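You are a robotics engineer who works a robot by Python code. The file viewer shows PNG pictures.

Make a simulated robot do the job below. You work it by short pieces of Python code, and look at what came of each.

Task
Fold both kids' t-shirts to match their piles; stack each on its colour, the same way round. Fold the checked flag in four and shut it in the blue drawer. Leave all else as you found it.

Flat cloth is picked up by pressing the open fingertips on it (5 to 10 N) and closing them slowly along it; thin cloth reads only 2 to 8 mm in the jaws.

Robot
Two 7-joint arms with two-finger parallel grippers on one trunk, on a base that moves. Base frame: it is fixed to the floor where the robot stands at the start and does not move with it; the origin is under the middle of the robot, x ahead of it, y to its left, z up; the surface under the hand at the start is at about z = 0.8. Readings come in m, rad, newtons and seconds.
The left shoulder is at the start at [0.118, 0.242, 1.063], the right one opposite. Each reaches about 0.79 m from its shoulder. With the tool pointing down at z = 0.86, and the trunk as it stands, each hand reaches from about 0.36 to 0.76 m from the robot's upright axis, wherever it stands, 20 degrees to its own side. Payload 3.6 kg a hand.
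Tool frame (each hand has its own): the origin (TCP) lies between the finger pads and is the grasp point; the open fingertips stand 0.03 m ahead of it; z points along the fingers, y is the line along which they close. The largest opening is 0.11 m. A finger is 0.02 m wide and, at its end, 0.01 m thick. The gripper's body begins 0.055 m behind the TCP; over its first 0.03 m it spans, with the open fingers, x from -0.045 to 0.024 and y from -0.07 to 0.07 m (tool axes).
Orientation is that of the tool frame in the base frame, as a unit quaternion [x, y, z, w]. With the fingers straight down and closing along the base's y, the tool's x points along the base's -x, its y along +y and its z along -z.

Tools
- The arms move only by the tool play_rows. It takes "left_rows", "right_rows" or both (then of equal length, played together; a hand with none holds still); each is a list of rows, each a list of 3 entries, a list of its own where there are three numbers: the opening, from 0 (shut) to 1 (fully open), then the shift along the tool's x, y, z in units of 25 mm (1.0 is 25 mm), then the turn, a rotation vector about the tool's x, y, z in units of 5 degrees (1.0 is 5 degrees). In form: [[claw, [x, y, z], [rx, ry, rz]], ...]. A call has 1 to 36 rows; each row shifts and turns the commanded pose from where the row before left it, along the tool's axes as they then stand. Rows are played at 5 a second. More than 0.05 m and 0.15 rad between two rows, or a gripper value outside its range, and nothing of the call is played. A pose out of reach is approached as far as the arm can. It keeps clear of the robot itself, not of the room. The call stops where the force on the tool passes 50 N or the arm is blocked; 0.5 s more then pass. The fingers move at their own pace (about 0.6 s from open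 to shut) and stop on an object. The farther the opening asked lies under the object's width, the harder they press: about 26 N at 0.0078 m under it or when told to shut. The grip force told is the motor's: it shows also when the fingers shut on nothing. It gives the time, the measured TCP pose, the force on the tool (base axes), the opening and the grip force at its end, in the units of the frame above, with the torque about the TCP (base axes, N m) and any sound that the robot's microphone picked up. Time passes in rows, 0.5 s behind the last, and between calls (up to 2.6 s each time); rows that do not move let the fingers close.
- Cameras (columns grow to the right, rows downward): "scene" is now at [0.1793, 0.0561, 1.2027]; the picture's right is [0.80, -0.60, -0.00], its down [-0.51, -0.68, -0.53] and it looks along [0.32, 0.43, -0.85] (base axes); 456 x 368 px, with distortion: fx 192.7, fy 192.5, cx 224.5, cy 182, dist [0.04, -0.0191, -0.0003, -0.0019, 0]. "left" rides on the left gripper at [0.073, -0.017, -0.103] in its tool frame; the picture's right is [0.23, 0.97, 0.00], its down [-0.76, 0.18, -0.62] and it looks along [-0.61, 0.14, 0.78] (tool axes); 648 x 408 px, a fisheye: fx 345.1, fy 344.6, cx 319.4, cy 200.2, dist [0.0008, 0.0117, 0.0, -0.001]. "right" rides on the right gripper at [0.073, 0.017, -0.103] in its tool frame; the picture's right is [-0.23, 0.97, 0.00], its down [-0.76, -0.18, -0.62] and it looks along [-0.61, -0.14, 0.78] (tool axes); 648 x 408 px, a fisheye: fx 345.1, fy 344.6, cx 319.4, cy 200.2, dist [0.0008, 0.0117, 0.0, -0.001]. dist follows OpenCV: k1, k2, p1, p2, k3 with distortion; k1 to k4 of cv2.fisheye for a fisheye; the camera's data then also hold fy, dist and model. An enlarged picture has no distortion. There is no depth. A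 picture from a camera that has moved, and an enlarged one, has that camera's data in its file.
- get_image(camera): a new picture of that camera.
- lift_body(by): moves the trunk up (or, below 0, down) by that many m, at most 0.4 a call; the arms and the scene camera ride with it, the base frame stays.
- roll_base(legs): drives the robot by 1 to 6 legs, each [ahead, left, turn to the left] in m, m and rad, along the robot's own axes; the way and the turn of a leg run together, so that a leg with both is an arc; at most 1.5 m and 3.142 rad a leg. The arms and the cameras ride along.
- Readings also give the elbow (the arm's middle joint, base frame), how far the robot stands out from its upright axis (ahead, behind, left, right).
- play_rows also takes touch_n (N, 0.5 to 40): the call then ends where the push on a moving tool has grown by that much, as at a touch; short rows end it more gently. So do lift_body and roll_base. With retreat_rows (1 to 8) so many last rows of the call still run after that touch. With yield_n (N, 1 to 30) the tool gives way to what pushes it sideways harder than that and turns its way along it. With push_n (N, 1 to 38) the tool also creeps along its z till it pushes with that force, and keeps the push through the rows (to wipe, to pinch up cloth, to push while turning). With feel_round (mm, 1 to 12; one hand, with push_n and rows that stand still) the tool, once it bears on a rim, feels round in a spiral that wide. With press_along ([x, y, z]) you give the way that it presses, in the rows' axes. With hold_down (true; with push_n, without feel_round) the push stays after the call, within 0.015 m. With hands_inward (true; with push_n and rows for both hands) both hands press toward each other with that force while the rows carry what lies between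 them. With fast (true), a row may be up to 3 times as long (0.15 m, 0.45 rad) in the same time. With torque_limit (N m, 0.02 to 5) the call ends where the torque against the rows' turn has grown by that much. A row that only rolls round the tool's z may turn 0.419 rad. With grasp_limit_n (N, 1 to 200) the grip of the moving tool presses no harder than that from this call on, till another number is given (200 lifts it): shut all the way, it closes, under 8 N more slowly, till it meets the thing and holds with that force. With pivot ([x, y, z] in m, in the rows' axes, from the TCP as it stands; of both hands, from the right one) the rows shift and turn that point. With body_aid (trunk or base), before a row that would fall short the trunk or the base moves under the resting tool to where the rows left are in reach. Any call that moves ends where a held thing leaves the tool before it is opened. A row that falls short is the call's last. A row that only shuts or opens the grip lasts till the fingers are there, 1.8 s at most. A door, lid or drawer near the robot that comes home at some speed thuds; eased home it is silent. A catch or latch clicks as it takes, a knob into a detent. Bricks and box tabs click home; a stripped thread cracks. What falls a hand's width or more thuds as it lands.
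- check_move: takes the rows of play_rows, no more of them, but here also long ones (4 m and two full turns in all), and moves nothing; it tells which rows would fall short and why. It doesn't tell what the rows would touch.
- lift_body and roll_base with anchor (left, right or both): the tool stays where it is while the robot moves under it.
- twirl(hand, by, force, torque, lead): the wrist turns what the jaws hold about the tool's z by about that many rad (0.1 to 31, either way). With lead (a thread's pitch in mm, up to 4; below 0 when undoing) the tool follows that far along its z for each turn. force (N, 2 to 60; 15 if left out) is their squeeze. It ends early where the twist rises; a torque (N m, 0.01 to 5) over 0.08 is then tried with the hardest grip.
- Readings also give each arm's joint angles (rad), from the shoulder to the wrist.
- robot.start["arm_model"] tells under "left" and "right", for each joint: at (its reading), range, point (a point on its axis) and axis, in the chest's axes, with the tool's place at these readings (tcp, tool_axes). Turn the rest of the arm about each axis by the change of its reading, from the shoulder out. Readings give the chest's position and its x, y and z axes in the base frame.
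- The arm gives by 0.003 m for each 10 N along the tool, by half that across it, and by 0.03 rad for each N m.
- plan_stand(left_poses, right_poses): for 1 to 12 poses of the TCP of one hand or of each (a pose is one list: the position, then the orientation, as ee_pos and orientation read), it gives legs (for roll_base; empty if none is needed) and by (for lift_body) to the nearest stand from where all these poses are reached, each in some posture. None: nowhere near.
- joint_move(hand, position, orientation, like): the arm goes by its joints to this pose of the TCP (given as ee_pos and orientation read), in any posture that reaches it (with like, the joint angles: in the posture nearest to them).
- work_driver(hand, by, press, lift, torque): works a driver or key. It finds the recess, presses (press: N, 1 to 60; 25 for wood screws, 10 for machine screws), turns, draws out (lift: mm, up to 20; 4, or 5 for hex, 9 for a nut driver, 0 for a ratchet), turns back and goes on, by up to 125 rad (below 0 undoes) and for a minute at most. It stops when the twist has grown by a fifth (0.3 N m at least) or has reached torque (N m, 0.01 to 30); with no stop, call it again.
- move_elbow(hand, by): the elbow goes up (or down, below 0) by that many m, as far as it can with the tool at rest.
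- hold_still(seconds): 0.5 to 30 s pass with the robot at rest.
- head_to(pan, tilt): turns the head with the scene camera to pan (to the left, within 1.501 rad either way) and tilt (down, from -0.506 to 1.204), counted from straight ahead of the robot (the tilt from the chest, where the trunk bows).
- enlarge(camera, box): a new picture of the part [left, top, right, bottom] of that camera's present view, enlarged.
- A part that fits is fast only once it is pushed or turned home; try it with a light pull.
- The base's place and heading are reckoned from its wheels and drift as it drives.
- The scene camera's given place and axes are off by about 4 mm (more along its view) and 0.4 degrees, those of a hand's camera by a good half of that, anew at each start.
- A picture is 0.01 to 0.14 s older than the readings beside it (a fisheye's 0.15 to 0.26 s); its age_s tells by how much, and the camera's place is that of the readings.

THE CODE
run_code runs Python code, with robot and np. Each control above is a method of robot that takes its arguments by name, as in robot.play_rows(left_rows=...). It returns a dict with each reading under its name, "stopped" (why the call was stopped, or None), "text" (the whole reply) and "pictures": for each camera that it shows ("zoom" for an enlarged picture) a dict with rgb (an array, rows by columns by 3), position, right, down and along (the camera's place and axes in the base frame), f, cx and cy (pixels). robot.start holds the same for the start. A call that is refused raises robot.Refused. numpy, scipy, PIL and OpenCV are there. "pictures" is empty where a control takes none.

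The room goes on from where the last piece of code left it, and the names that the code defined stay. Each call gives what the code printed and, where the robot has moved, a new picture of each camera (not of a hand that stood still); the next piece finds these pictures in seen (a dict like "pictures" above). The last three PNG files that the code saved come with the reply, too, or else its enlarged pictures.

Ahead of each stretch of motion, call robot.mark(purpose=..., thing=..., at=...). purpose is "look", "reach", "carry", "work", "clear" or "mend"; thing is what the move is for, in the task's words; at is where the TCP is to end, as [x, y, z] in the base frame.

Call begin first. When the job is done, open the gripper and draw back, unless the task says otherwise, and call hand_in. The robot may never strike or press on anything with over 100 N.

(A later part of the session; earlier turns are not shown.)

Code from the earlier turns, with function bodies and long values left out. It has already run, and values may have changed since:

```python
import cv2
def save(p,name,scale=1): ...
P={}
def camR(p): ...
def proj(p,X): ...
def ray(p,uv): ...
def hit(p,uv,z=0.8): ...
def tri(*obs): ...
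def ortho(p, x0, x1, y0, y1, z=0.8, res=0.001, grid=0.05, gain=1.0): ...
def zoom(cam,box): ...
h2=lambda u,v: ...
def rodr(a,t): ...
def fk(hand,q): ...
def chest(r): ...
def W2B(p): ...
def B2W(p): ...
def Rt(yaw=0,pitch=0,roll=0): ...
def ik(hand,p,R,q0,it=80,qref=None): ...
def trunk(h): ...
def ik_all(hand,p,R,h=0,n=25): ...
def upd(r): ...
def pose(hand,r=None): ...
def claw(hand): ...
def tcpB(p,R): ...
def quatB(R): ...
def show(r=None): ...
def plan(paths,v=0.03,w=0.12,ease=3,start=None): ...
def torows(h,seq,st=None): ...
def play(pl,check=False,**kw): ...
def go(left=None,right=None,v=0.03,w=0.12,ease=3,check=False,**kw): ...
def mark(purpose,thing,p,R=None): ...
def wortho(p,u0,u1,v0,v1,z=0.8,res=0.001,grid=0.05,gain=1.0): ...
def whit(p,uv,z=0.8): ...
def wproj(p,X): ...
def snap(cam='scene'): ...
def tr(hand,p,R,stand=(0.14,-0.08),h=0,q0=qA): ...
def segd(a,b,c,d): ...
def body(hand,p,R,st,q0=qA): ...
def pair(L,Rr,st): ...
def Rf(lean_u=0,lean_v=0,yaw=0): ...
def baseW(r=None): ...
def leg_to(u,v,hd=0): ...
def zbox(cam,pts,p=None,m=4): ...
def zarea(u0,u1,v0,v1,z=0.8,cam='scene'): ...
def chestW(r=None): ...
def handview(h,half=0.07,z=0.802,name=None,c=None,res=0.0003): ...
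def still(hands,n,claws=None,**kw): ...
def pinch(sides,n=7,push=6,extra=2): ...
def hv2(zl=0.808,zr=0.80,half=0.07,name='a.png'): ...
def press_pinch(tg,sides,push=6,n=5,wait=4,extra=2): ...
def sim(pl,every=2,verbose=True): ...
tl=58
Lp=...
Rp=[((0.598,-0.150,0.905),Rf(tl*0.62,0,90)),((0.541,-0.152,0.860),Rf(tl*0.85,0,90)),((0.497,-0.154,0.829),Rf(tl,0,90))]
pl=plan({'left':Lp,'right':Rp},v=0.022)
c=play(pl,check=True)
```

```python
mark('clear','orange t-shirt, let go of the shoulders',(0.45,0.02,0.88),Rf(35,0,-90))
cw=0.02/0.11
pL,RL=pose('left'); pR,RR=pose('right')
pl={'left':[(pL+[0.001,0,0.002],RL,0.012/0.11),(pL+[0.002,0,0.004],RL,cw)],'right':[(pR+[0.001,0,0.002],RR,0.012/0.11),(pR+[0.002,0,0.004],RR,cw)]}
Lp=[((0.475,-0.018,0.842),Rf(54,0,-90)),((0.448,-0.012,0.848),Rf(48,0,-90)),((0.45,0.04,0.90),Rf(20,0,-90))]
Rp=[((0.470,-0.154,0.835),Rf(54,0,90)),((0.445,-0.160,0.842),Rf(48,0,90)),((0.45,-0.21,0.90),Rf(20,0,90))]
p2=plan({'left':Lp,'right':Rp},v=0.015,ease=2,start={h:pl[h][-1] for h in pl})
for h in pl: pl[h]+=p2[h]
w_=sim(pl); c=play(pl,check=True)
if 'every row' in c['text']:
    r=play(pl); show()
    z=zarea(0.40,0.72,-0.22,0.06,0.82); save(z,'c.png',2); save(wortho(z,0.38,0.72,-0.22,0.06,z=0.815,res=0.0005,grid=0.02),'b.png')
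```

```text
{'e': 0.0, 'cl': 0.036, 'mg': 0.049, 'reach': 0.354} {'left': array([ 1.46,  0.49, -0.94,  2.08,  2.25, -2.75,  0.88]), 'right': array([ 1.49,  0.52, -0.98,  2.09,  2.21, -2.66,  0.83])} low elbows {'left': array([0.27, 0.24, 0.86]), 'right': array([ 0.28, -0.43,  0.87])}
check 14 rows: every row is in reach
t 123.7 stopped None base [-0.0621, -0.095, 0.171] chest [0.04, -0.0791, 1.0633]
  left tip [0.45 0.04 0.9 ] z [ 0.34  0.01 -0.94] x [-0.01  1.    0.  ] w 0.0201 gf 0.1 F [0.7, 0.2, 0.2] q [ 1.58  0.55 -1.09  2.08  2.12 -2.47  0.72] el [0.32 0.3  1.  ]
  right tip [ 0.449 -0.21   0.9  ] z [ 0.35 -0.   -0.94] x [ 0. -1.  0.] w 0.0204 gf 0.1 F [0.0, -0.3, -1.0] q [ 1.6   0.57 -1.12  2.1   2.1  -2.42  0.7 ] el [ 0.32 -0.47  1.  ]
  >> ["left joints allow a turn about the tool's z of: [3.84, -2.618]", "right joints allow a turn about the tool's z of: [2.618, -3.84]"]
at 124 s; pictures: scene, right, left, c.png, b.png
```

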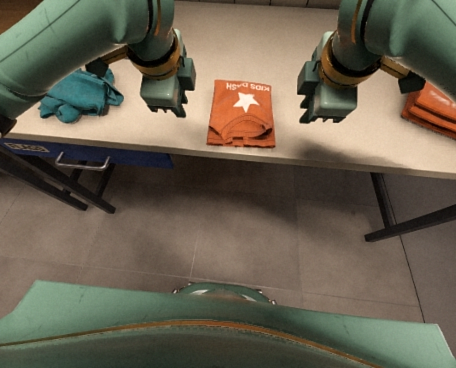

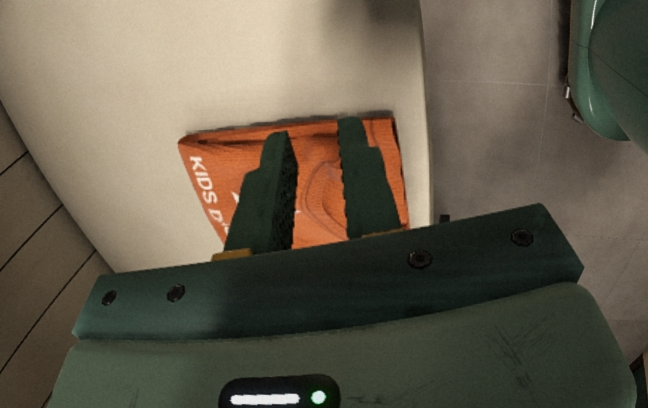

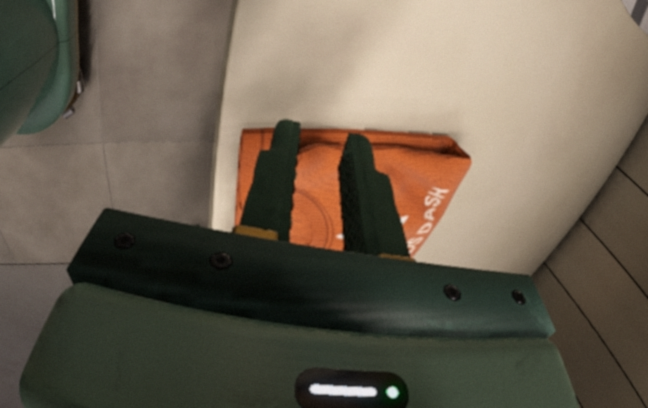

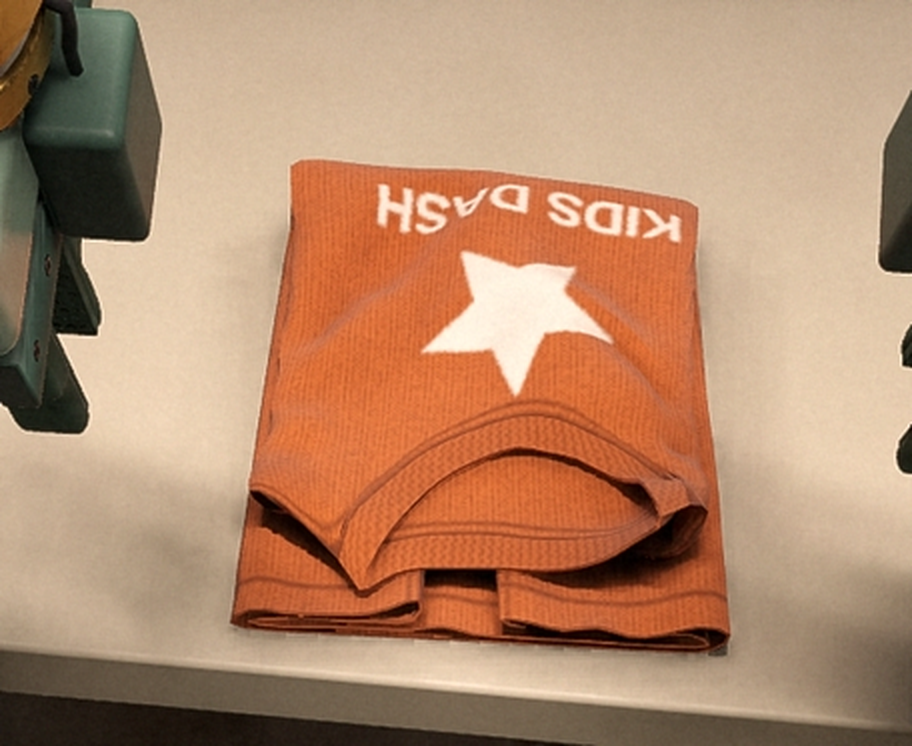

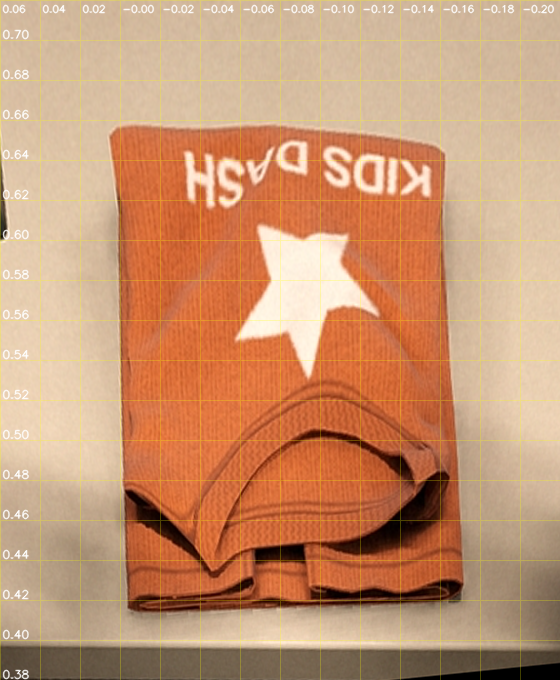

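```python
mark('work','orange t-shirt, smooth the shoulders',(0.44,-0.09,0.812))
Lp=[((0.44,0.11,0.93),Rf(22,0,-90),0.35),((0.43,0.16,0.94),Rf(25,0,-90))]
Rp=[((0.51,-0.13,0.885),Rf(5,0,35),1.0),((0.538,-0.092,0.845),Rf(0,0,0),1.0)]
pl=plan({'left':Lp,'right':Rp},v=0.03,w=0.13,ease=2)
p2=plan({'left':[(None,)]*4,'right':[((0.535,-0.092,0.820),Rt()),((0.515,-0.092,0.813),Rt()),((0.445,-0.092,0.811),Rt()),((0.44,-0.092,0.85),Rt())]},v=0.014,ease=1,start={h:pl[h][-1] for h in pl})
for h in pl: pl[h]+=p2[h]
w_=sim(pl); c=play(pl,check=True)
if 'every row' in c['text']:
    r=play(pl); show()
    save(zoom('right',[130,40,520,260]),'c.png',1.5)
    save(handview('right',0.14,z=0.812,res=0.0005,c=(0.53,-0.085)),'b.png')
```

```text
{'e': 0.0, 'cl': 0.127, 'mg': 0.232, 'reach': 0.545} {'left': array([ 1.48,  0.93, -0.81,  2.28,  2.19, -2.43,  0.48]), 'right': array([ 1.79,  0.23, -1.46,  1.61,  2.21, -2.06,  2.07])} low elbows {'left': array([0.32, 0.3 , 1.  ]), 'right': array([ 0.32, -0.47,  1.  ])}
check 28 rows: every row is in reach
t 129.6 stopped None base [-0.0621, -0.095, 0.171] chest [0.0405, -0.0789, 1.0624]
  left tip [0.43  0.16  0.939] z [ 0.42 -0.   -0.91] x [ 0.01  1.   -0.  ] w 0.0393 gf 0.1 F [0.7, 0.0, 0.2] q [ 1.49  0.94 -0.82  2.28  2.18 -2.41  0.46] el [0.24 0.4  1.  ]
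  right tip [ 0.44  -0.092  0.85 ] z [-0.  0. -1.] x [-1. -0.  0.] w 0.1095 gf 0.1 F [-0.2, -0.2, -0.1] q [ 1.81  0.23 -1.47  1.61  2.22 -2.04  2.06] el [ 0.36 -0.37  1.05]
  >> ["left joints allow a turn about the tool's z of: [3.665, -2.793]", "right joints allow a turn about the tool's z of: [1.745, -5.585]"]
at 130 s; pictures: scene, right, left, c.png, b.png
```

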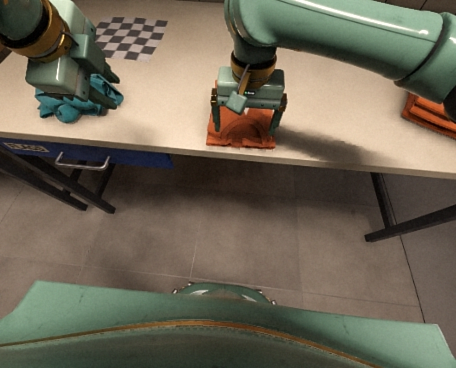

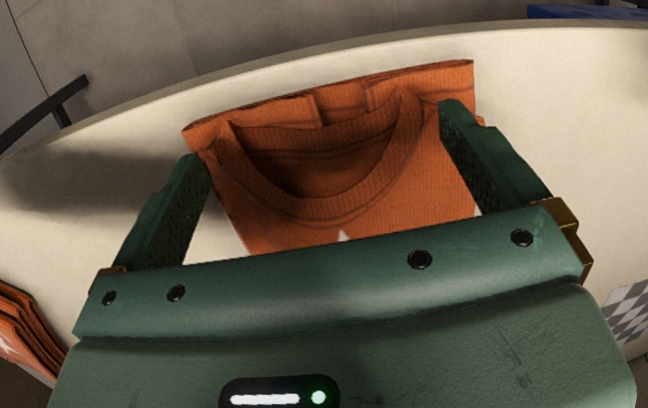

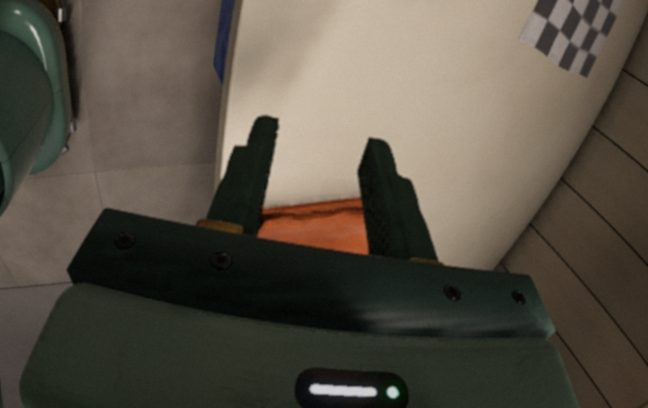

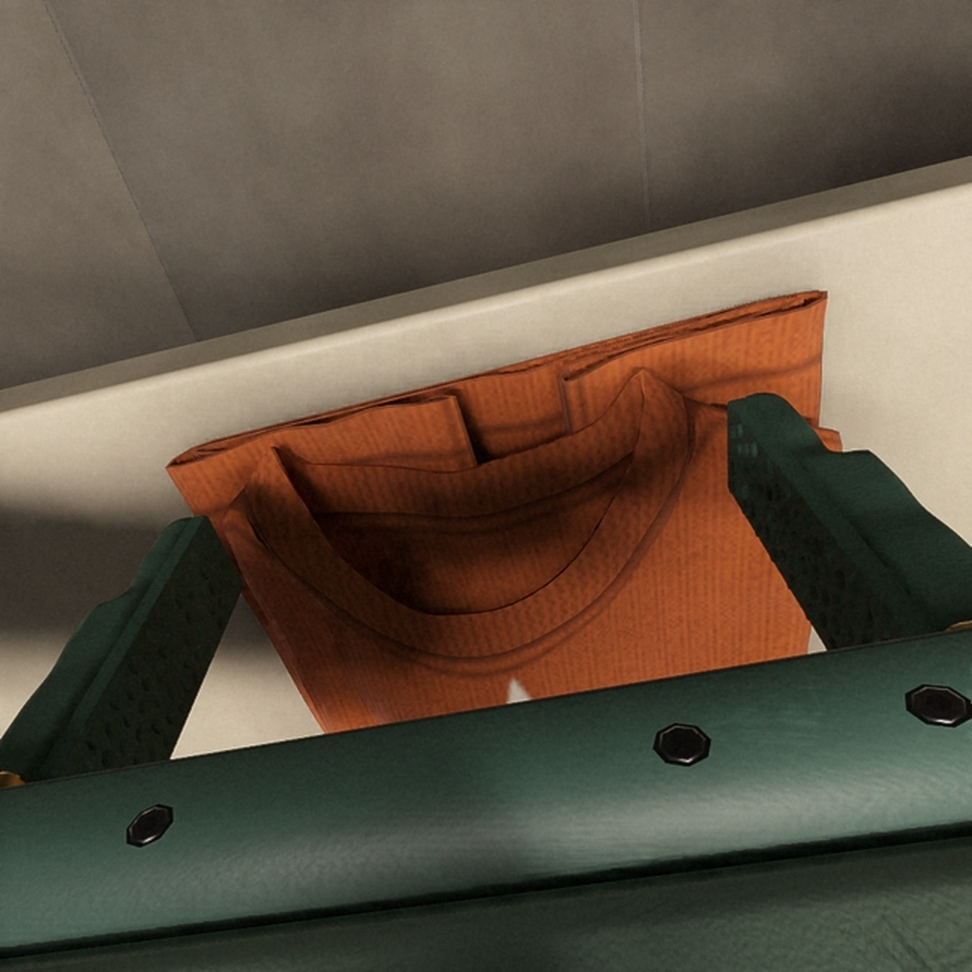

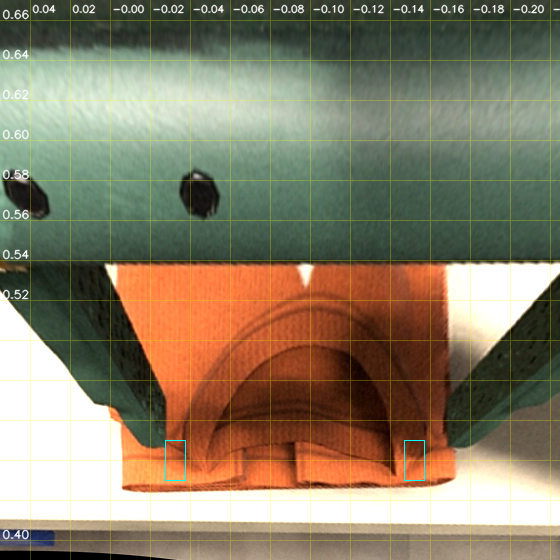

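```python
mark('work','orange t-shirt, turn it round like the pile',(0.565,-0.10,0.805),Rt(60))
pl=plan({'right':[((0.50,-0.088,0.855),Rt(),1.0),((0.542,-0.087,0.84),Rt()),((0.542,-0.087,0.818),Rt())]},v=0.025,ease=2)
sim(pl); r=play(pl)
r=still(['right'],8,push_n=6); show()
p0,R0_=pose('right')
if r['right_wrist_force'][2]>3:
    pl=plan({'right':[((0.565,-0.10,p0[2]),Rt(60))]},v=0.02,w=0.1,ease=2); sim(pl)
    r=play(pl,push_n=6); show()
    z=zarea(0.40,0.72,-0.25,0.06,0.82); save(z,'c.png',2)
```

```text
{'e': 0.0, 'cl': 0.145, 'mg': 0.23, 'reach': 0.551} {'left': array([ 1.48,  0.94, -0.82,  2.28,  2.18, -2.41,  0.46]), 'right': array([ 1.72,  0.04, -1.39,  1.03,  2.04, -2.03,  1.65])} low elbows {'left': array([0.24, 0.4 , 1.  ]), 'right': array([ 0.36, -0.31,  1.02])}
t 133.6 stopped None base [-0.0621, -0.095, 0.171] chest [0.0404, -0.0789, 1.0621]
  left tip [0.43  0.16  0.939] z [ 0.42 -0.   -0.91] x [ 0.  1. -0.] w 0.0393 gf 0.1 F [0.7, -0.2, 0.1] q [ 1.49  0.94 -0.82  2.28  2.18 -2.41  0.46] el [0.24 0.4  1.  ]
  right tip [ 0.542 -0.087  0.804] z [ 0. -0. -1.] x [-1. -0. -0.] w 0.1095 gf 0.1 F [-0.2, 0.6, 3.4] q [ 1.7   0.04 -1.39  1.03  2.   -2.01  1.64] el [ 0.36 -0.31  1.01]
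  >> ["right joints allow a turn about the tool's z of: [1.92, -4.712]"]
{'e': 0.0, 'cl': 0.188, 'mg': 0.231, 'reach': 0.567} {'left': array([ 1.49,  0.94, -0.82,  2.28,  2.18, -2.41,  0.46]), 'right': array([ 1.64, -0.01, -1.23,  0.89,  1.9 , -2.08,  0.5 ])} low elbows {'left': array([0.24, 0.4 , 1.  ]), 'right': array([ 0.35, -0.3 ,  1.  ])}
t 136.6 stopped None base [-0.0621, -0.095, 0.171] chest [0.0401, -0.079, 1.0621]
  left tip [0.43  0.16  0.939] z [ 0.42 -0.   -0.91] x [ 0.01  1.   -0.  ] w 0.0393 gf 0.0 F [0.8, -0.1, 0.2] q [ 1.49  0.94 -0.82  2.28  2.18 -2.41  0.46] el [0.24 0.4  1.  ]
  right tip [ 0.565 -0.1    0.802] z [ 0.01  0.01 -1.  ] x [-0.51 -0.86 -0.01] w 0.1092 gf 0.1 F [-0.5, 0.1, 5.7] q [ 1.64  0.   -1.23  0.9   1.89 -2.07  0.51] el [ 0.35 -0.3   1.  ]
  >> ["right joints allow a turn about the tool's z of: [2.618, -3.491]"]
at 138 s; pictures: scene, right, c.png
```

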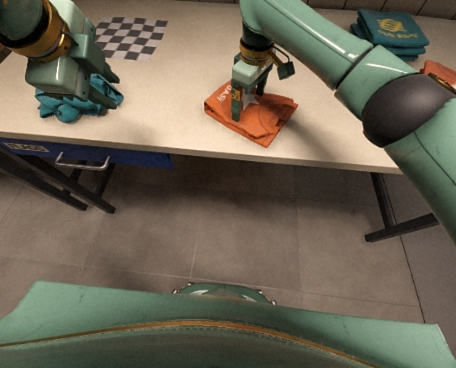

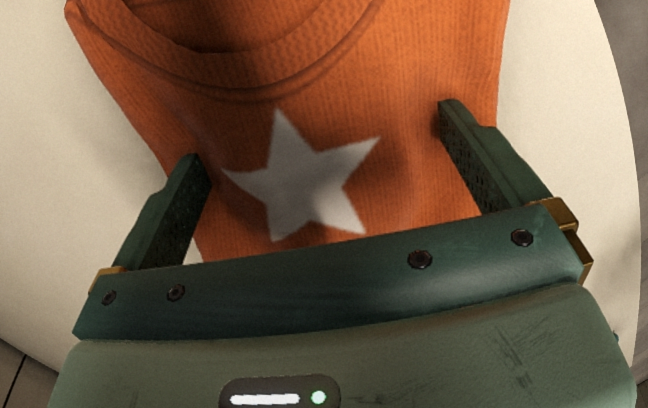

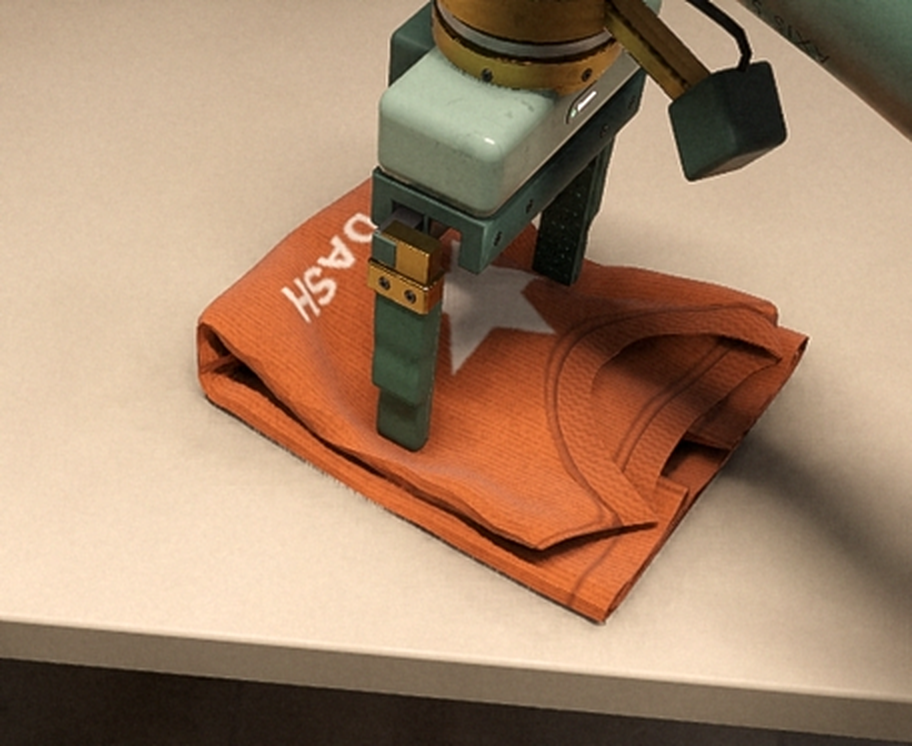

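```python
mark('work','orange t-shirt, turn it round like the pile',(0.52,-0.14,0.802),Rt(179))
p0,_=pose('right')
pl=plan({'right':[((0.565,-0.115,p0[2]),Rt(125)),((0.55,-0.13,p0[2]),Rt(165)),((0.52,-0.14,p0[2]),Rt(179))]},v=0.012,w=0.12,ease=2); sim(pl)
r=play(pl,push_n=6); show()
z=zarea(0.38,0.70,-0.28,0.0,0.82); save(z,'c.png',2); save(wortho(z,0.36,0.70,-0.28,0.0,z=0.81,res=0.0005,grid=0.02),'b.png')
```

```text
{'e': 0.0, 'cl': 0.212, 'mg': 0.231, 'reach': 0.566} {'left': array([ 1.49,  0.94, -0.82,  2.28,  2.18, -2.41,  0.46]), 'right': array([ 1.48,  0.18, -1.08,  1.31,  1.96, -2.35, -1.28])} low elbows {'left': array([0.24, 0.4 , 1.  ]), 'right': array([ 0.34, -0.36,  0.96])}
t 142.8 stopped None base [-0.0621, -0.095, 0.171] chest [0.0402, -0.0788, 1.0621]
  left tip [0.43  0.16  0.939] z [ 0.42 -0.   -0.91] x [ 0.01  1.   -0.  ] w 0.0393 gf 0.1 F [0.9, 0.1, 0.3] q [ 1.49  0.94 -0.82  2.28  2.18 -2.41  0.46] el [0.24 0.4  1.  ]
  right tip [ 0.521 -0.14   0.803] z [-0.  0. -1.] x [ 1.   -0.01 -0.  ] w 0.1092 gf 0.1 F [1.9, 0.9, 6.7] q [ 1.48  0.18 -1.07  1.31  1.96 -2.35 -1.29] el [ 0.34 -0.36  0.96]
  >> ["right joints allow a turn about the tool's z of: [5.061, -1.92]"]
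at 144 s; pictures: scene, right, c.png, b.png
```

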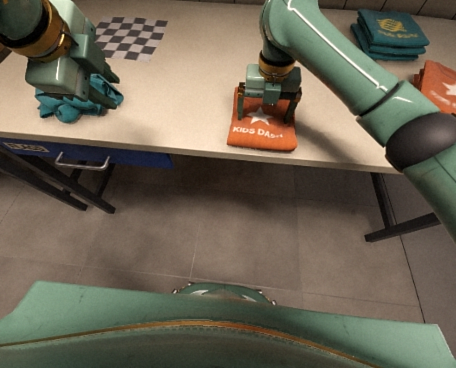

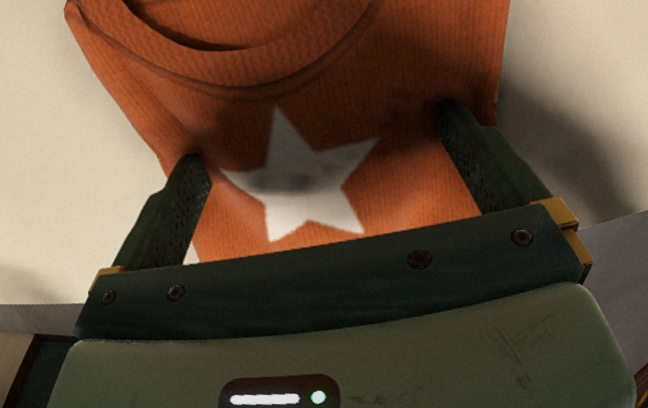

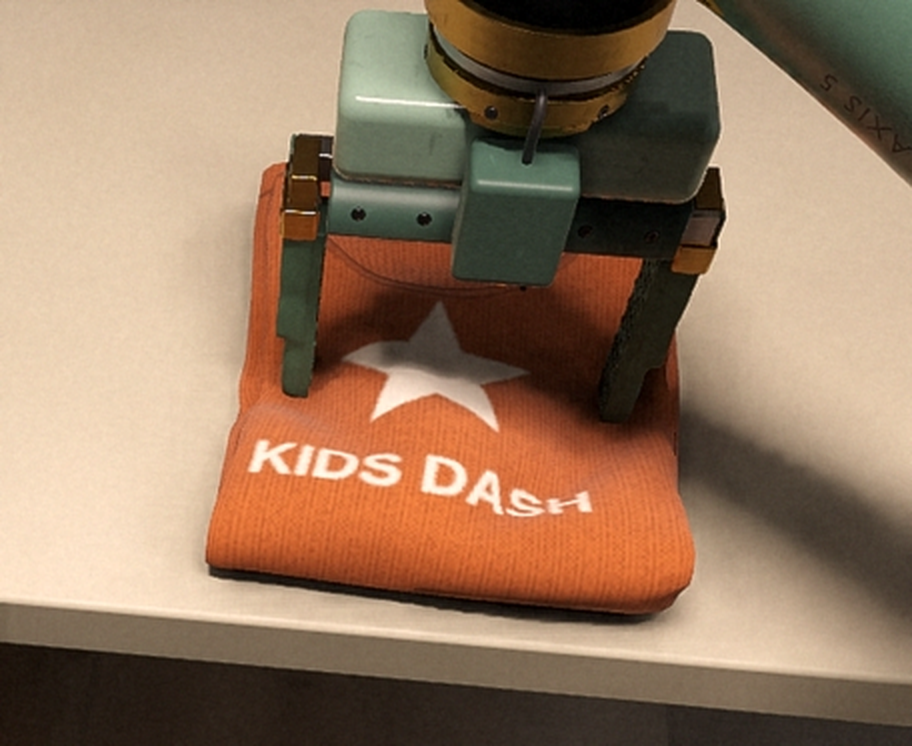

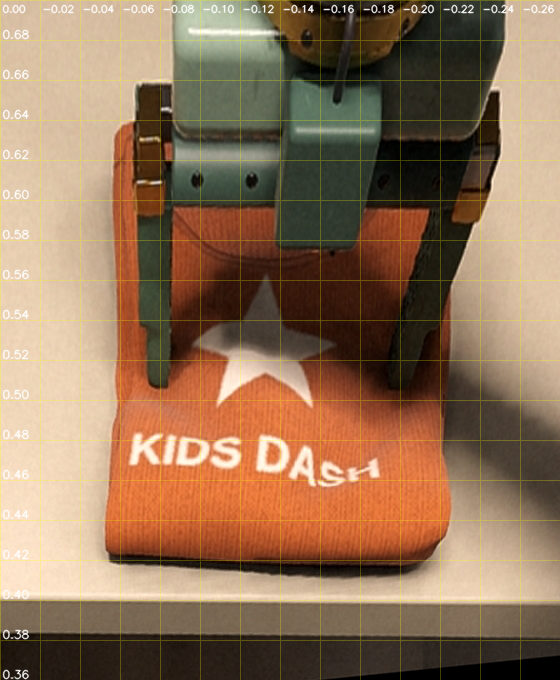

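```python
mark('work','orange t-shirt, slide its fold over the edge',(0.468,-0.14,0.802),Rt(179))
p0,R_=pose('right')
pl=plan({'right':[((0.468,-0.14,p0[2]),R_)]},v=0.012,ease=2)
r=play(pl,push_n=6); show()
mark('reach','orange t-shirt, folded edge',(0.395,-0.202,0.812),Rf(72,0,90))
Lp=[(None,),((0.43,0.12,0.94),Rf(30,0,-90),0.5),((0.44,0.06,0.93),Rf(45,0,-90),0.6)]
Rp=[((0.468,-0.14,0.85),R_,1.0),((0.46,-0.19,0.91),Rf(15,0,135),0.8),((0.44,-0.22,0.93),Rf(45,0,90),0.6)]
pl=plan({'left':Lp,'right':Rp},v=0.03,w=0.13,ease=2); sim(pl); c=play(pl,check=True)
if 'every row' in c['text']:
    r=play(pl); show()
    r=upd(robot.roll_base(legs=[leg_to(-0.19,-0.137)])); show(); print(baseW())
    z=zarea(0.34,0.64,-0.28,0.0,0.82); save(z,'c.png',2); save(wortho(z,0.34,0.66,-0.28,0.0,z=0.81,res=0.0005,grid=0.02),'b.png')
```

```text
t 146.1 stopped None base [-0.0621, -0.095, 0.171] chest [0.0404, -0.0789, 1.0621]
  left tip [0.43  0.16  0.939] z [ 0.42 -0.   -0.91] x [ 0.01  1.   -0.  ] w 0.0393 gf 0.1 F [0.8, 0.1, 0.3] q [ 1.49  0.94 -0.82  2.28  2.18 -2.41  0.46] el [0.24 0.4  1.  ]
  right tip [ 0.468 -0.14   0.804] z [-0.  0. -1.] x [ 1.   -0.01 -0.  ] w 0.1092 gf 0.2 F [1.9, 0.2, 6.1] q [ 1.48  0.29 -1.17  1.59  2.07 -2.35 -1.08] el [ 0.34 -0.39  0.96]
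  >> ["right joints allow a turn about the tool's z of: [4.887, -2.094]"]
{'e': 0.0, 'cl': 0.18, 'mg': 0.067, 'reach': 0.462} {'left': array([ 1.49,  0.65, -1.07,  2.45,  1.75, -2.54,  0.82]), 'right': array([ 1.82,  0.71, -1.42,  2.44,  1.64, -2.19,  0.81])} low elbows {'left': array([0.29, 0.33, 0.98]), 'right': array([ 0.34, -0.39,  0.96])}
check 18 rows: every row is in reach
t 150.8 stopped None base [-0.0621, -0.095, 0.171] chest [0.0403, -0.0791, 1.0626]
  left tip [0.441 0.059 0.93 ] z [ 0.71  0.   -0.71] x [-0.  1.  0.] w 0.0663 gf 0.0 F [0.9, 0.3, 0.2] q [ 1.52  0.66 -1.11  2.44  1.73 -2.5   0.83] el [0.3  0.33 0.99]
  right tip [ 0.44  -0.22   0.928] z [ 0.7  -0.   -0.71] x [ 0. -1.  0.] w 0.0654 gf 0.0 F [-0.3, -0.2, -1.1] q [ 1.82  0.71 -1.42  2.44  1.64 -2.19  0.81] el [ 0.3  -0.51  1.05]
  >> ["left joints allow a turn about the tool's z of: [3.84, -2.094]", "right joints allow a turn about the tool's z of: [2.094, -3.84]"]
t 152.5 stopped None base [-0.164, -0.1654, 0.169] chest [-0.0626, -0.1508, 1.0625]
  left tip [0.328 0.004 0.93 ] z [ 0.71  0.   -0.71] x [-0.  1. -0.] w 0.0663 gf 0.2 F [1.0, 0.2, 0.2] q [ 1.52  0.66 -1.11  2.44  1.73 -2.5   0.83] el [0.18 0.27 0.98]
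  right tip [ 0.326 -0.276  0.927] z [ 0.7  -0.   -0.71] x [-0. -1.  0.] w 0.0654 gf 0.0 F [-0.5, -0.6, -1.2] q [ 1.82  0.71 -1.42  2.44  1.64 -2.19  0.81] el [ 0.19 -0.56  1.05]
[-0.189 -0.136  0.083]
at 153 s; pictures: scene, right, left, c.png, b.png
```

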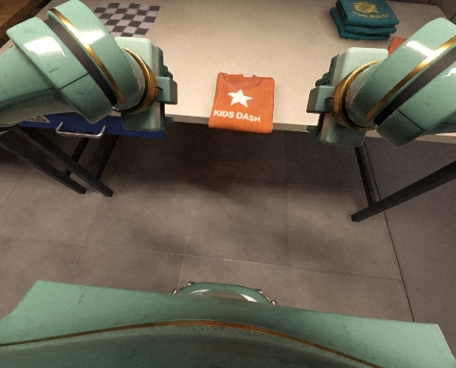

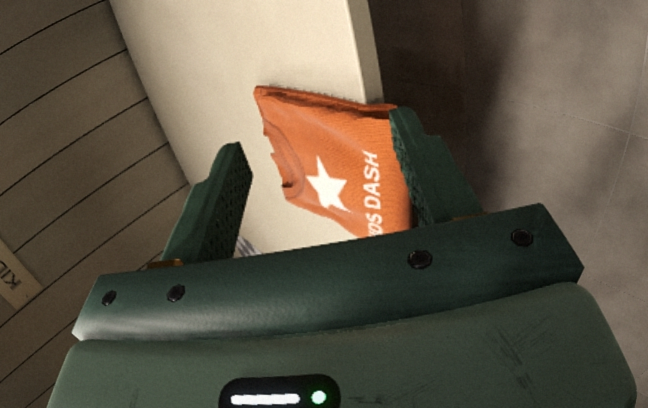

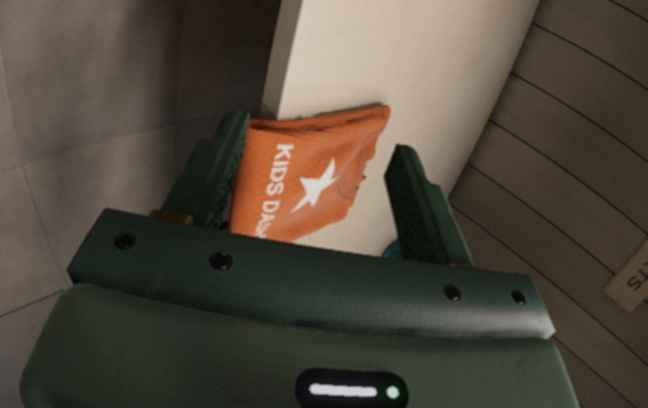

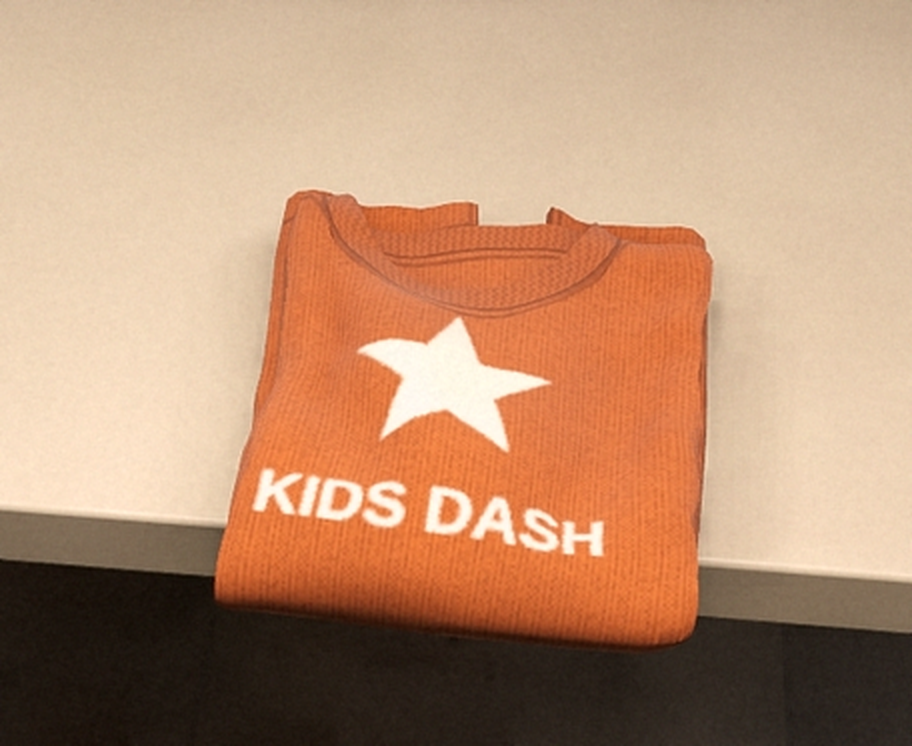

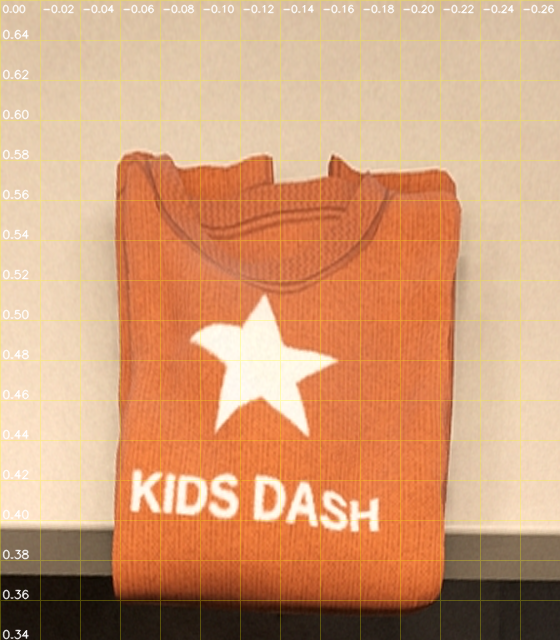

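```python
mark('reach','orange t-shirt, folded edge',(0.392,-0.204,0.806),Rf(75,0,90))
cw=0.066/0.11
Lp=[((0.315,-0.05,0.865),Rf(65,0,-90),cw),((0.345,-0.075,0.822),Rf(75,0,-90))]
Rp=[((0.315,-0.228,0.862),Rf(65,0,90),cw),((0.345,-0.204,0.817),Rf(75,0,90))]
pl=plan({'left':Lp,'right':Rp},v=0.025,ease=2); sim(pl); c=play(pl,check=True)
def overlay(im,pts,col=(0,255,255)):
    o=im['rgb'].copy()
    for seg in pts:
        uv=wproj(im,np.array(seg,float)); cv2.polylines(o,[uv.round().astype(np.int32)],False,col,1,cv2.LINE_AA)
    return o
if 'every row' in c['text']:
    r=play(pl); show()
    segs=[[(0.405,v,0.8) for v in np.linspace(-0.4,0.15,30)],[(0.405,v,0.775) for v in np.linspace(-0.4,0.15,30)]]
    zl=zoom('left',[180,30,460,260]); zr=zoom('right',[180,30,460,260])
    save(np.hstack([overlay(zl,segs)[:520],overlay(zr,segs)[:520]]),'a.png')
```

```text
{'e': 0.003, 'cl': 0.029, 'mg': 0.02, 'reach': 0.324} {'left': array([ 1.36,  0.43, -1.8 ,  2.21,  0.52, -2.31,  0.98]), 'right': array([ 1.56,  0.37, -2.  ,  2.2 ,  0.7 , -2.38,  1.24])} low elbows {'left': array([0.18, 0.22, 0.91]), 'right': array([ 0.21, -0.47,  0.96])}
check 8 rows: every row is in reach
t 154.6 stopped None base [-0.164, -0.1654, 0.169] chest [-0.063, -0.151, 1.0627]
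  left tip [ 0.344 -0.076  0.822] z [ 0.96 -0.   -0.26] x [0. 1. 0.] w 0.0663 gf 0.0 F [1.2, -0.2, 0.3] q [ 1.39  0.42 -1.83  2.22  0.56 -2.33  1.02] el [0.19 0.2  0.92]
  right tip [ 0.345 -0.204  0.817] z [ 0.97  0.   -0.26] x [ 0. -1. -0.] w 0.0654 gf 0.2 F [-1.1, 0.0, -0.8] q [ 1.57  0.36 -2.01  2.2   0.72 -2.4   1.27] el [ 0.22 -0.47  0.96]
  >> ["left joints allow a turn about the tool's z of: [4.887, -3.665]", "right joints allow a turn about the tool's z of: [3.665, -4.887]"]
at 155 s; pictures: scene, right, left, a.png
```

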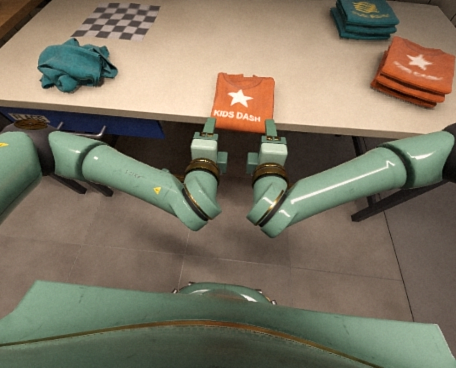

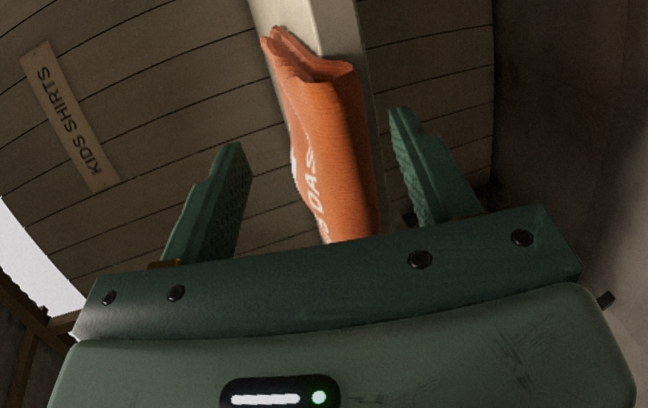

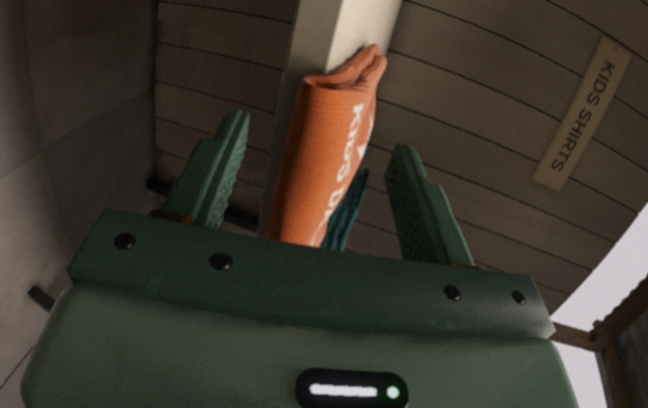

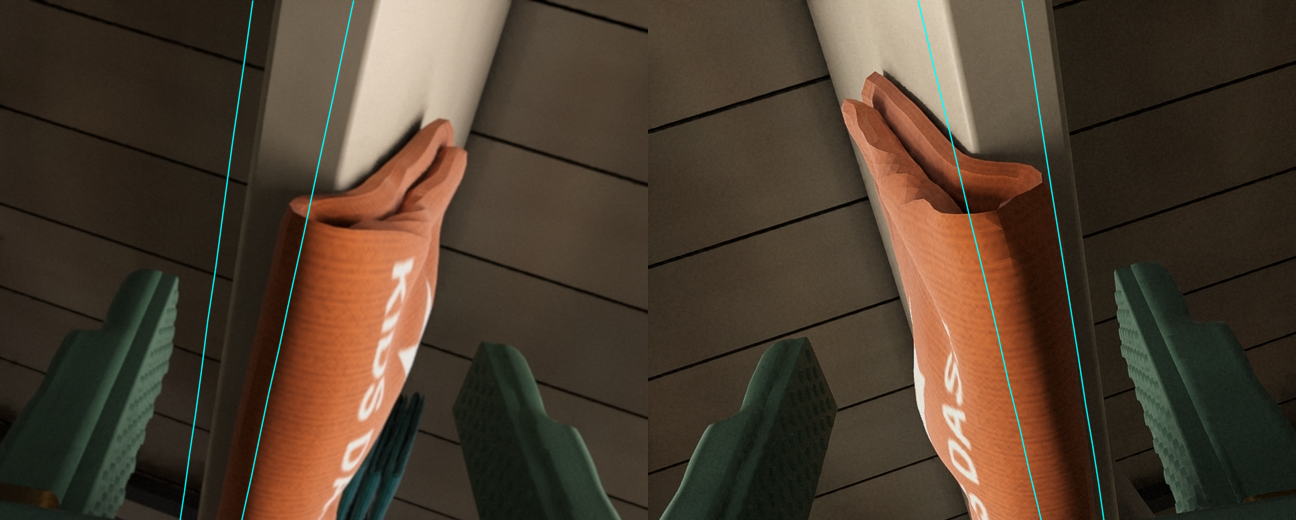

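```python
mark('reach','orange t-shirt, grip the folded edge',(0.392,-0.204,0.799),Rf(75,0,90))
Lp=[((0.392,-0.075,0.812),Rf(75,0,-90),0.055/0.11)]
Rp=[((0.392,-0.204,0.799),Rf(75,0,90),0.055/0.11)]
pl=plan({'left':Lp,'right':Rp},v=0.015,ease=2)
for h in pl:
    p,R,_=pl[h][-1]; pl[h]+=[(p,R,w/0.11) for w in (0.04,0.025,0.012,0,0)]
c=play(pl,check=True)
if 'every row' in c['text']:
    r=play(pl); show()
    save(np.hstack([zoom('left',[180,30,460,260])['rgb'][:520],zoom('right',[180,30,460,260])['rgb'][:520]]),'a.png')
```

```text
check 11 rows: every row is in reach
t 167.2 stopped None base [-0.164, -0.1654, 0.169] chest [-0.0631, -0.151, 1.0629]
  left tip [ 0.392 -0.074  0.812] z [ 0.97 -0.   -0.25] x [ 0.  1. -0.] w 0.0075 gf 17.9 F [1.4, -0.2, 0.7] q [ 1.52  0.41 -1.9   2.06  0.5  -2.1   1.  ] el [0.21 0.2  0.95]
  right tip [ 0.392 -0.204  0.799] z [ 0.97  0.   -0.26] x [ 0. -1.  0.] w 0.0078 gf 17.5 F [-1.3, 0.4, -0.8] q [ 1.67  0.33 -2.1   2.04  0.62 -2.12  1.22] el [ 0.23 -0.46  0.99]
  >> ["left joints allow a turn about the tool's z of: [4.712, -3.665]", "right joints allow a turn about the tool's z of: [3.665, -4.712]"]
at 167 s; pictures: scene, right, left, a.png
```

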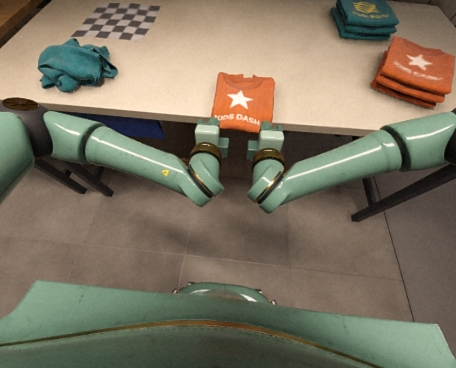

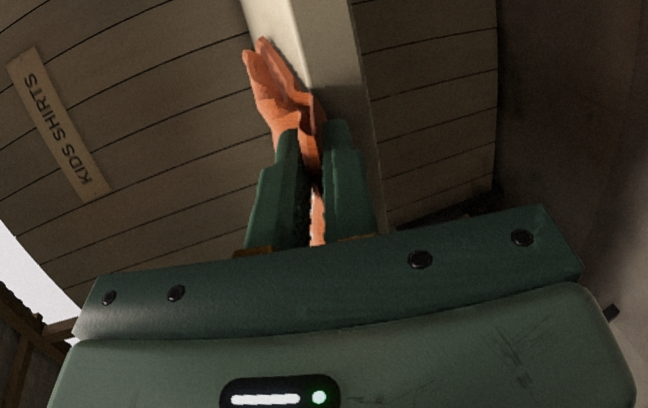

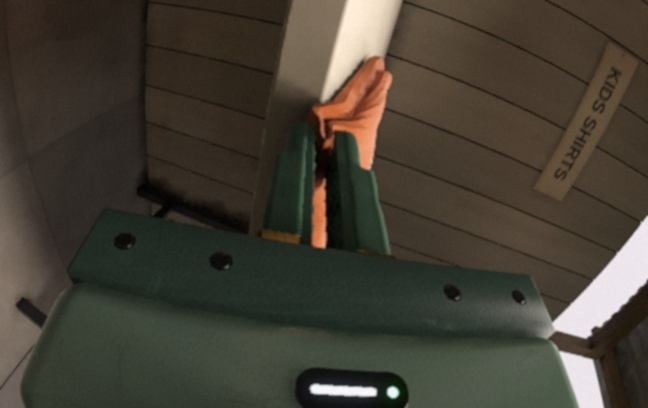

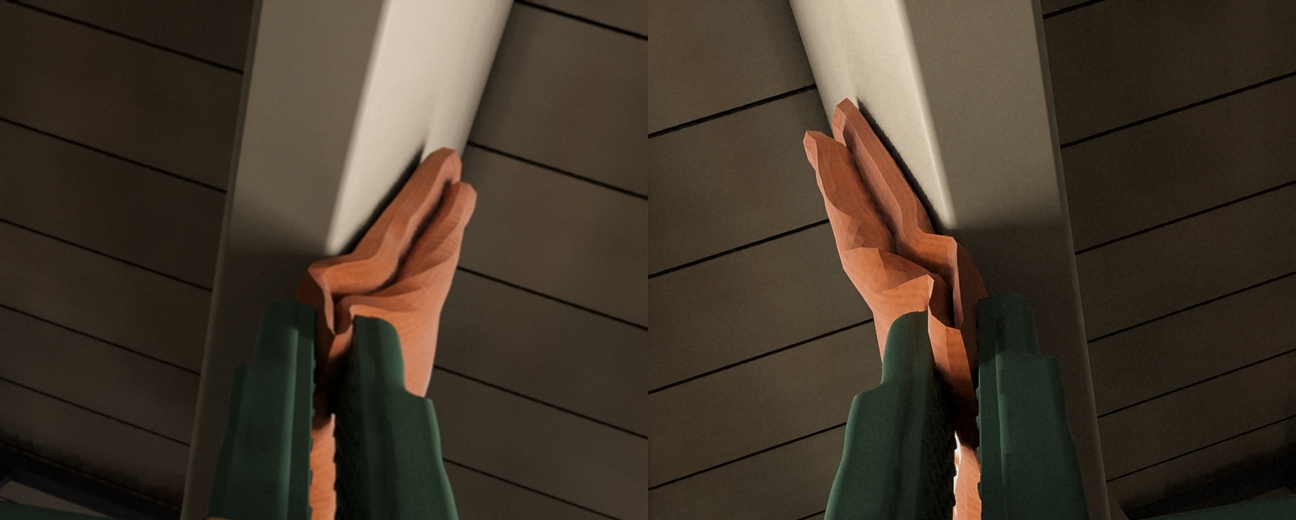

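```python
mark('carry','orange t-shirt to the orange pile',(0.53,-0.645,0.865),Rf(68,0,90))
def two(path,vl,vr,dzl=0.013):
    return {'left':[((u,vl,z+dzl),Rf(t,0,-90)) for u,z,t in path],'right':[((u,vr,z),Rf(t,0,90)) for u,z,t in path]}
pl=plan(two([(0.395,0.83,68),(0.43,0.90,52),(0.48,0.97,42),(0.50,1.02,38)],-0.074,-0.205),v=0.022); sim(pl); c=play(pl,check=True)
if 'every row' in c['text']:
    r=play(pl); show()
    r=upd(robot.lift_body(by=0.08)); show()
    save(zarea(0.45,0.55,-0.28,0.0,0.99),'c.png',1)
    save(zbox('scene',[(0.5,0.0,1.12),(0.5,-0.28,1.12),(0.5,0,0.85),(0.5,-0.28,0.85)]),'c.png',2)
```

```text
{'e': 0.0, 'cl': 0.031, 'mg': 0.376, 'reach': 0.491} {'left': array([ 2.05,  0.31, -1.37,  1.44,  1.73, -1.89,  0.13]), 'right': array([ 2.22,  0.32, -1.66,  1.45,  1.79, -1.62,  0.09])} low elbows {'left': array([0.21, 0.2 , 0.95]), 'right': array([ 0.23, -0.46,  0.99])}
check 15 rows: every row is in reach
t 170.5 stopped None base [-0.164, -0.1654, 0.169] chest [-0.0629, -0.151, 1.0628]
  left tip [ 0.501 -0.074  1.032] z [ 0.62  0.   -0.79] x [-0.  1. -0.] w 0.0072 gf 17.2 F [0.9, -0.2, -0.2] q [ 2.03  0.3  -1.34  1.44  1.72 -1.92  0.13] el [0.23 0.17 1.12]
  right tip [ 0.5   -0.205  1.02 ] z [ 0.62  0.   -0.78] x [-0. -1. -0.] w 0.0075 gf 16.3 F [0.2, -0.6, -1.4] q [ 2.2   0.33 -1.62  1.46  1.77 -1.65  0.1 ] el [ 0.22 -0.45  1.16]
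  >> ["left joints allow a turn about the tool's z of: [3.142, -2.967]", "right joints allow a turn about the tool's z of: [2.967, -3.142]"]
t 172.4 stopped None base [-0.1639, -0.1654, 0.169] chest [-0.0939, -0.1562, 1.1428]
  left tip [ 0.502 -0.074  1.11 ] z [ 0.61  0.   -0.79] x [-0.  1. -0.] w 0.0072 gf 17.6 F [0.9, -0.1, -0.5] q [ 1.87  0.23 -1.25  1.26  1.62 -1.9  -0.  ] el [0.21 0.15 1.18]
  right tip [ 0.501 -0.205  1.098] z [ 0.62  0.   -0.79] x [-0. -1. -0.] w 0.0075 gf 16.3 F [0.0, -0.4, -1.7] q [ 1.92  0.26 -1.38  1.29  1.65 -1.79 -0.  ] el [ 0.2  -0.43  1.19]
at 174 s; pictures: scene, right, left, c.png
```

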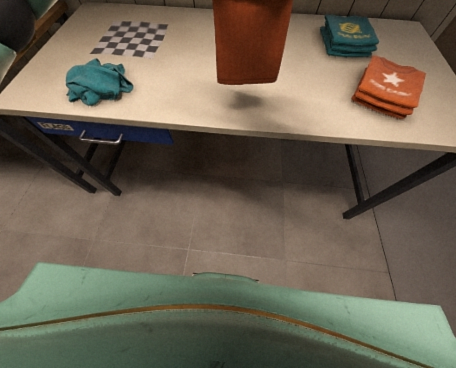

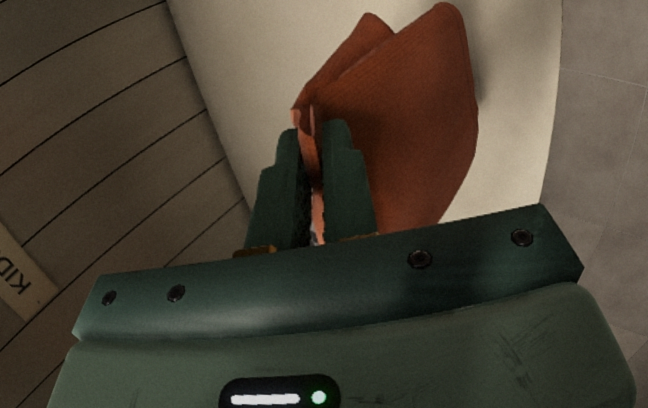

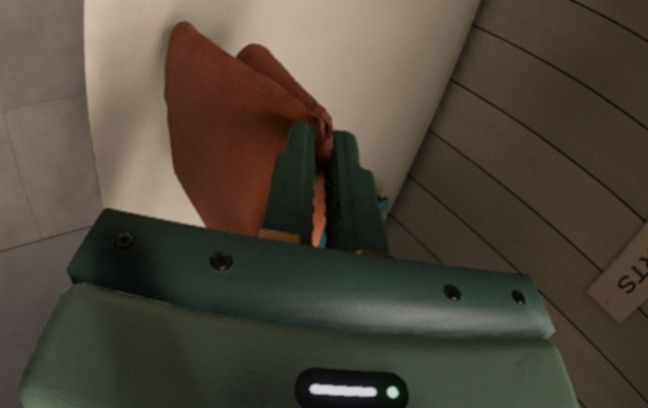

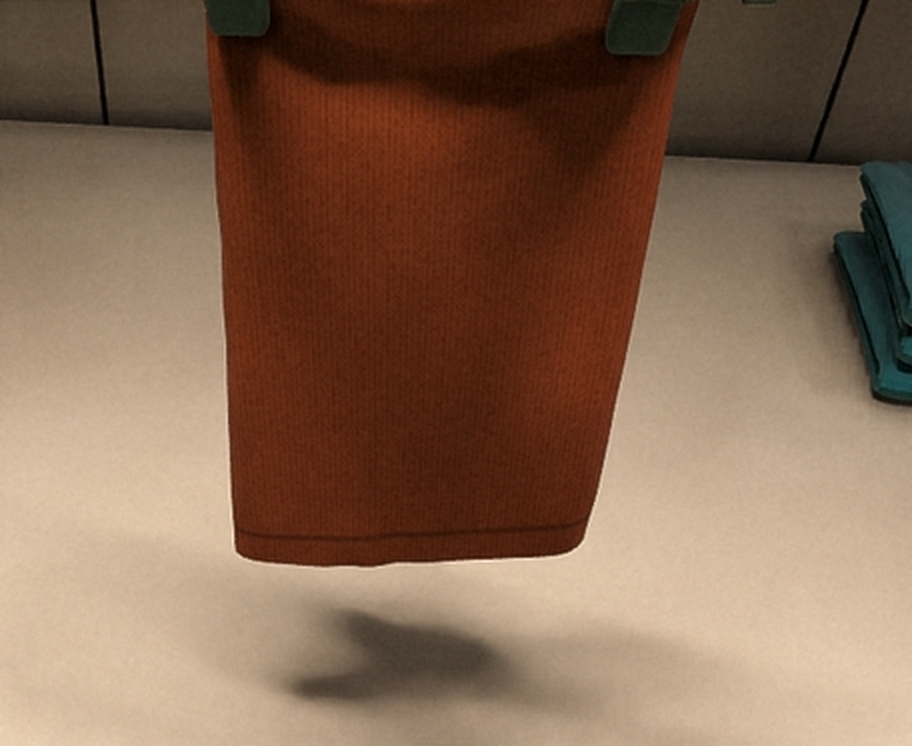

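```python
r=upd(robot.roll_base(legs=[leg_to(0.086,-0.369,-25.5)])); show(); print(baseW())
P['s9']=snap()
z=zarea(0.46,0.80,-0.80,-0.46,0.85); P['z9']=z; save(z,'c.png',2)
save(wortho(z,0.46,0.8,-0.8,-0.46,z=0.852,res=0.0005,grid=0.02),'b.png')
```

```text
t 179.6 stopped None base [0.1482, -0.3508, -0.294] chest [0.2129, -0.3714, 1.143]
  left tip [ 0.734 -0.618  1.112] z [ 0.55 -0.27 -0.79] x [ 0.44  0.9  -0.  ] w 0.0072 gf 16.9 F [0.7, -0.6, -0.3] q [ 1.87  0.23 -1.25  1.26  1.62 -1.91  0.  ] el [ 0.57 -0.29  1.18]
  right tip [ 0.675 -0.736  1.1  ] z [ 0.55 -0.27 -0.79] x [-0.44 -0.9   0.  ] w 0.0075 gf 16.8 F [-0.4, -0.3, -1.6] q [ 1.92  0.26 -1.38  1.29  1.65 -1.8  -0.01] el [ 0.31 -0.81  1.2 ]
[  0.088  -0.371 -26.445]
at 181 s; pictures: scene, right, left, c.png, b.png
```

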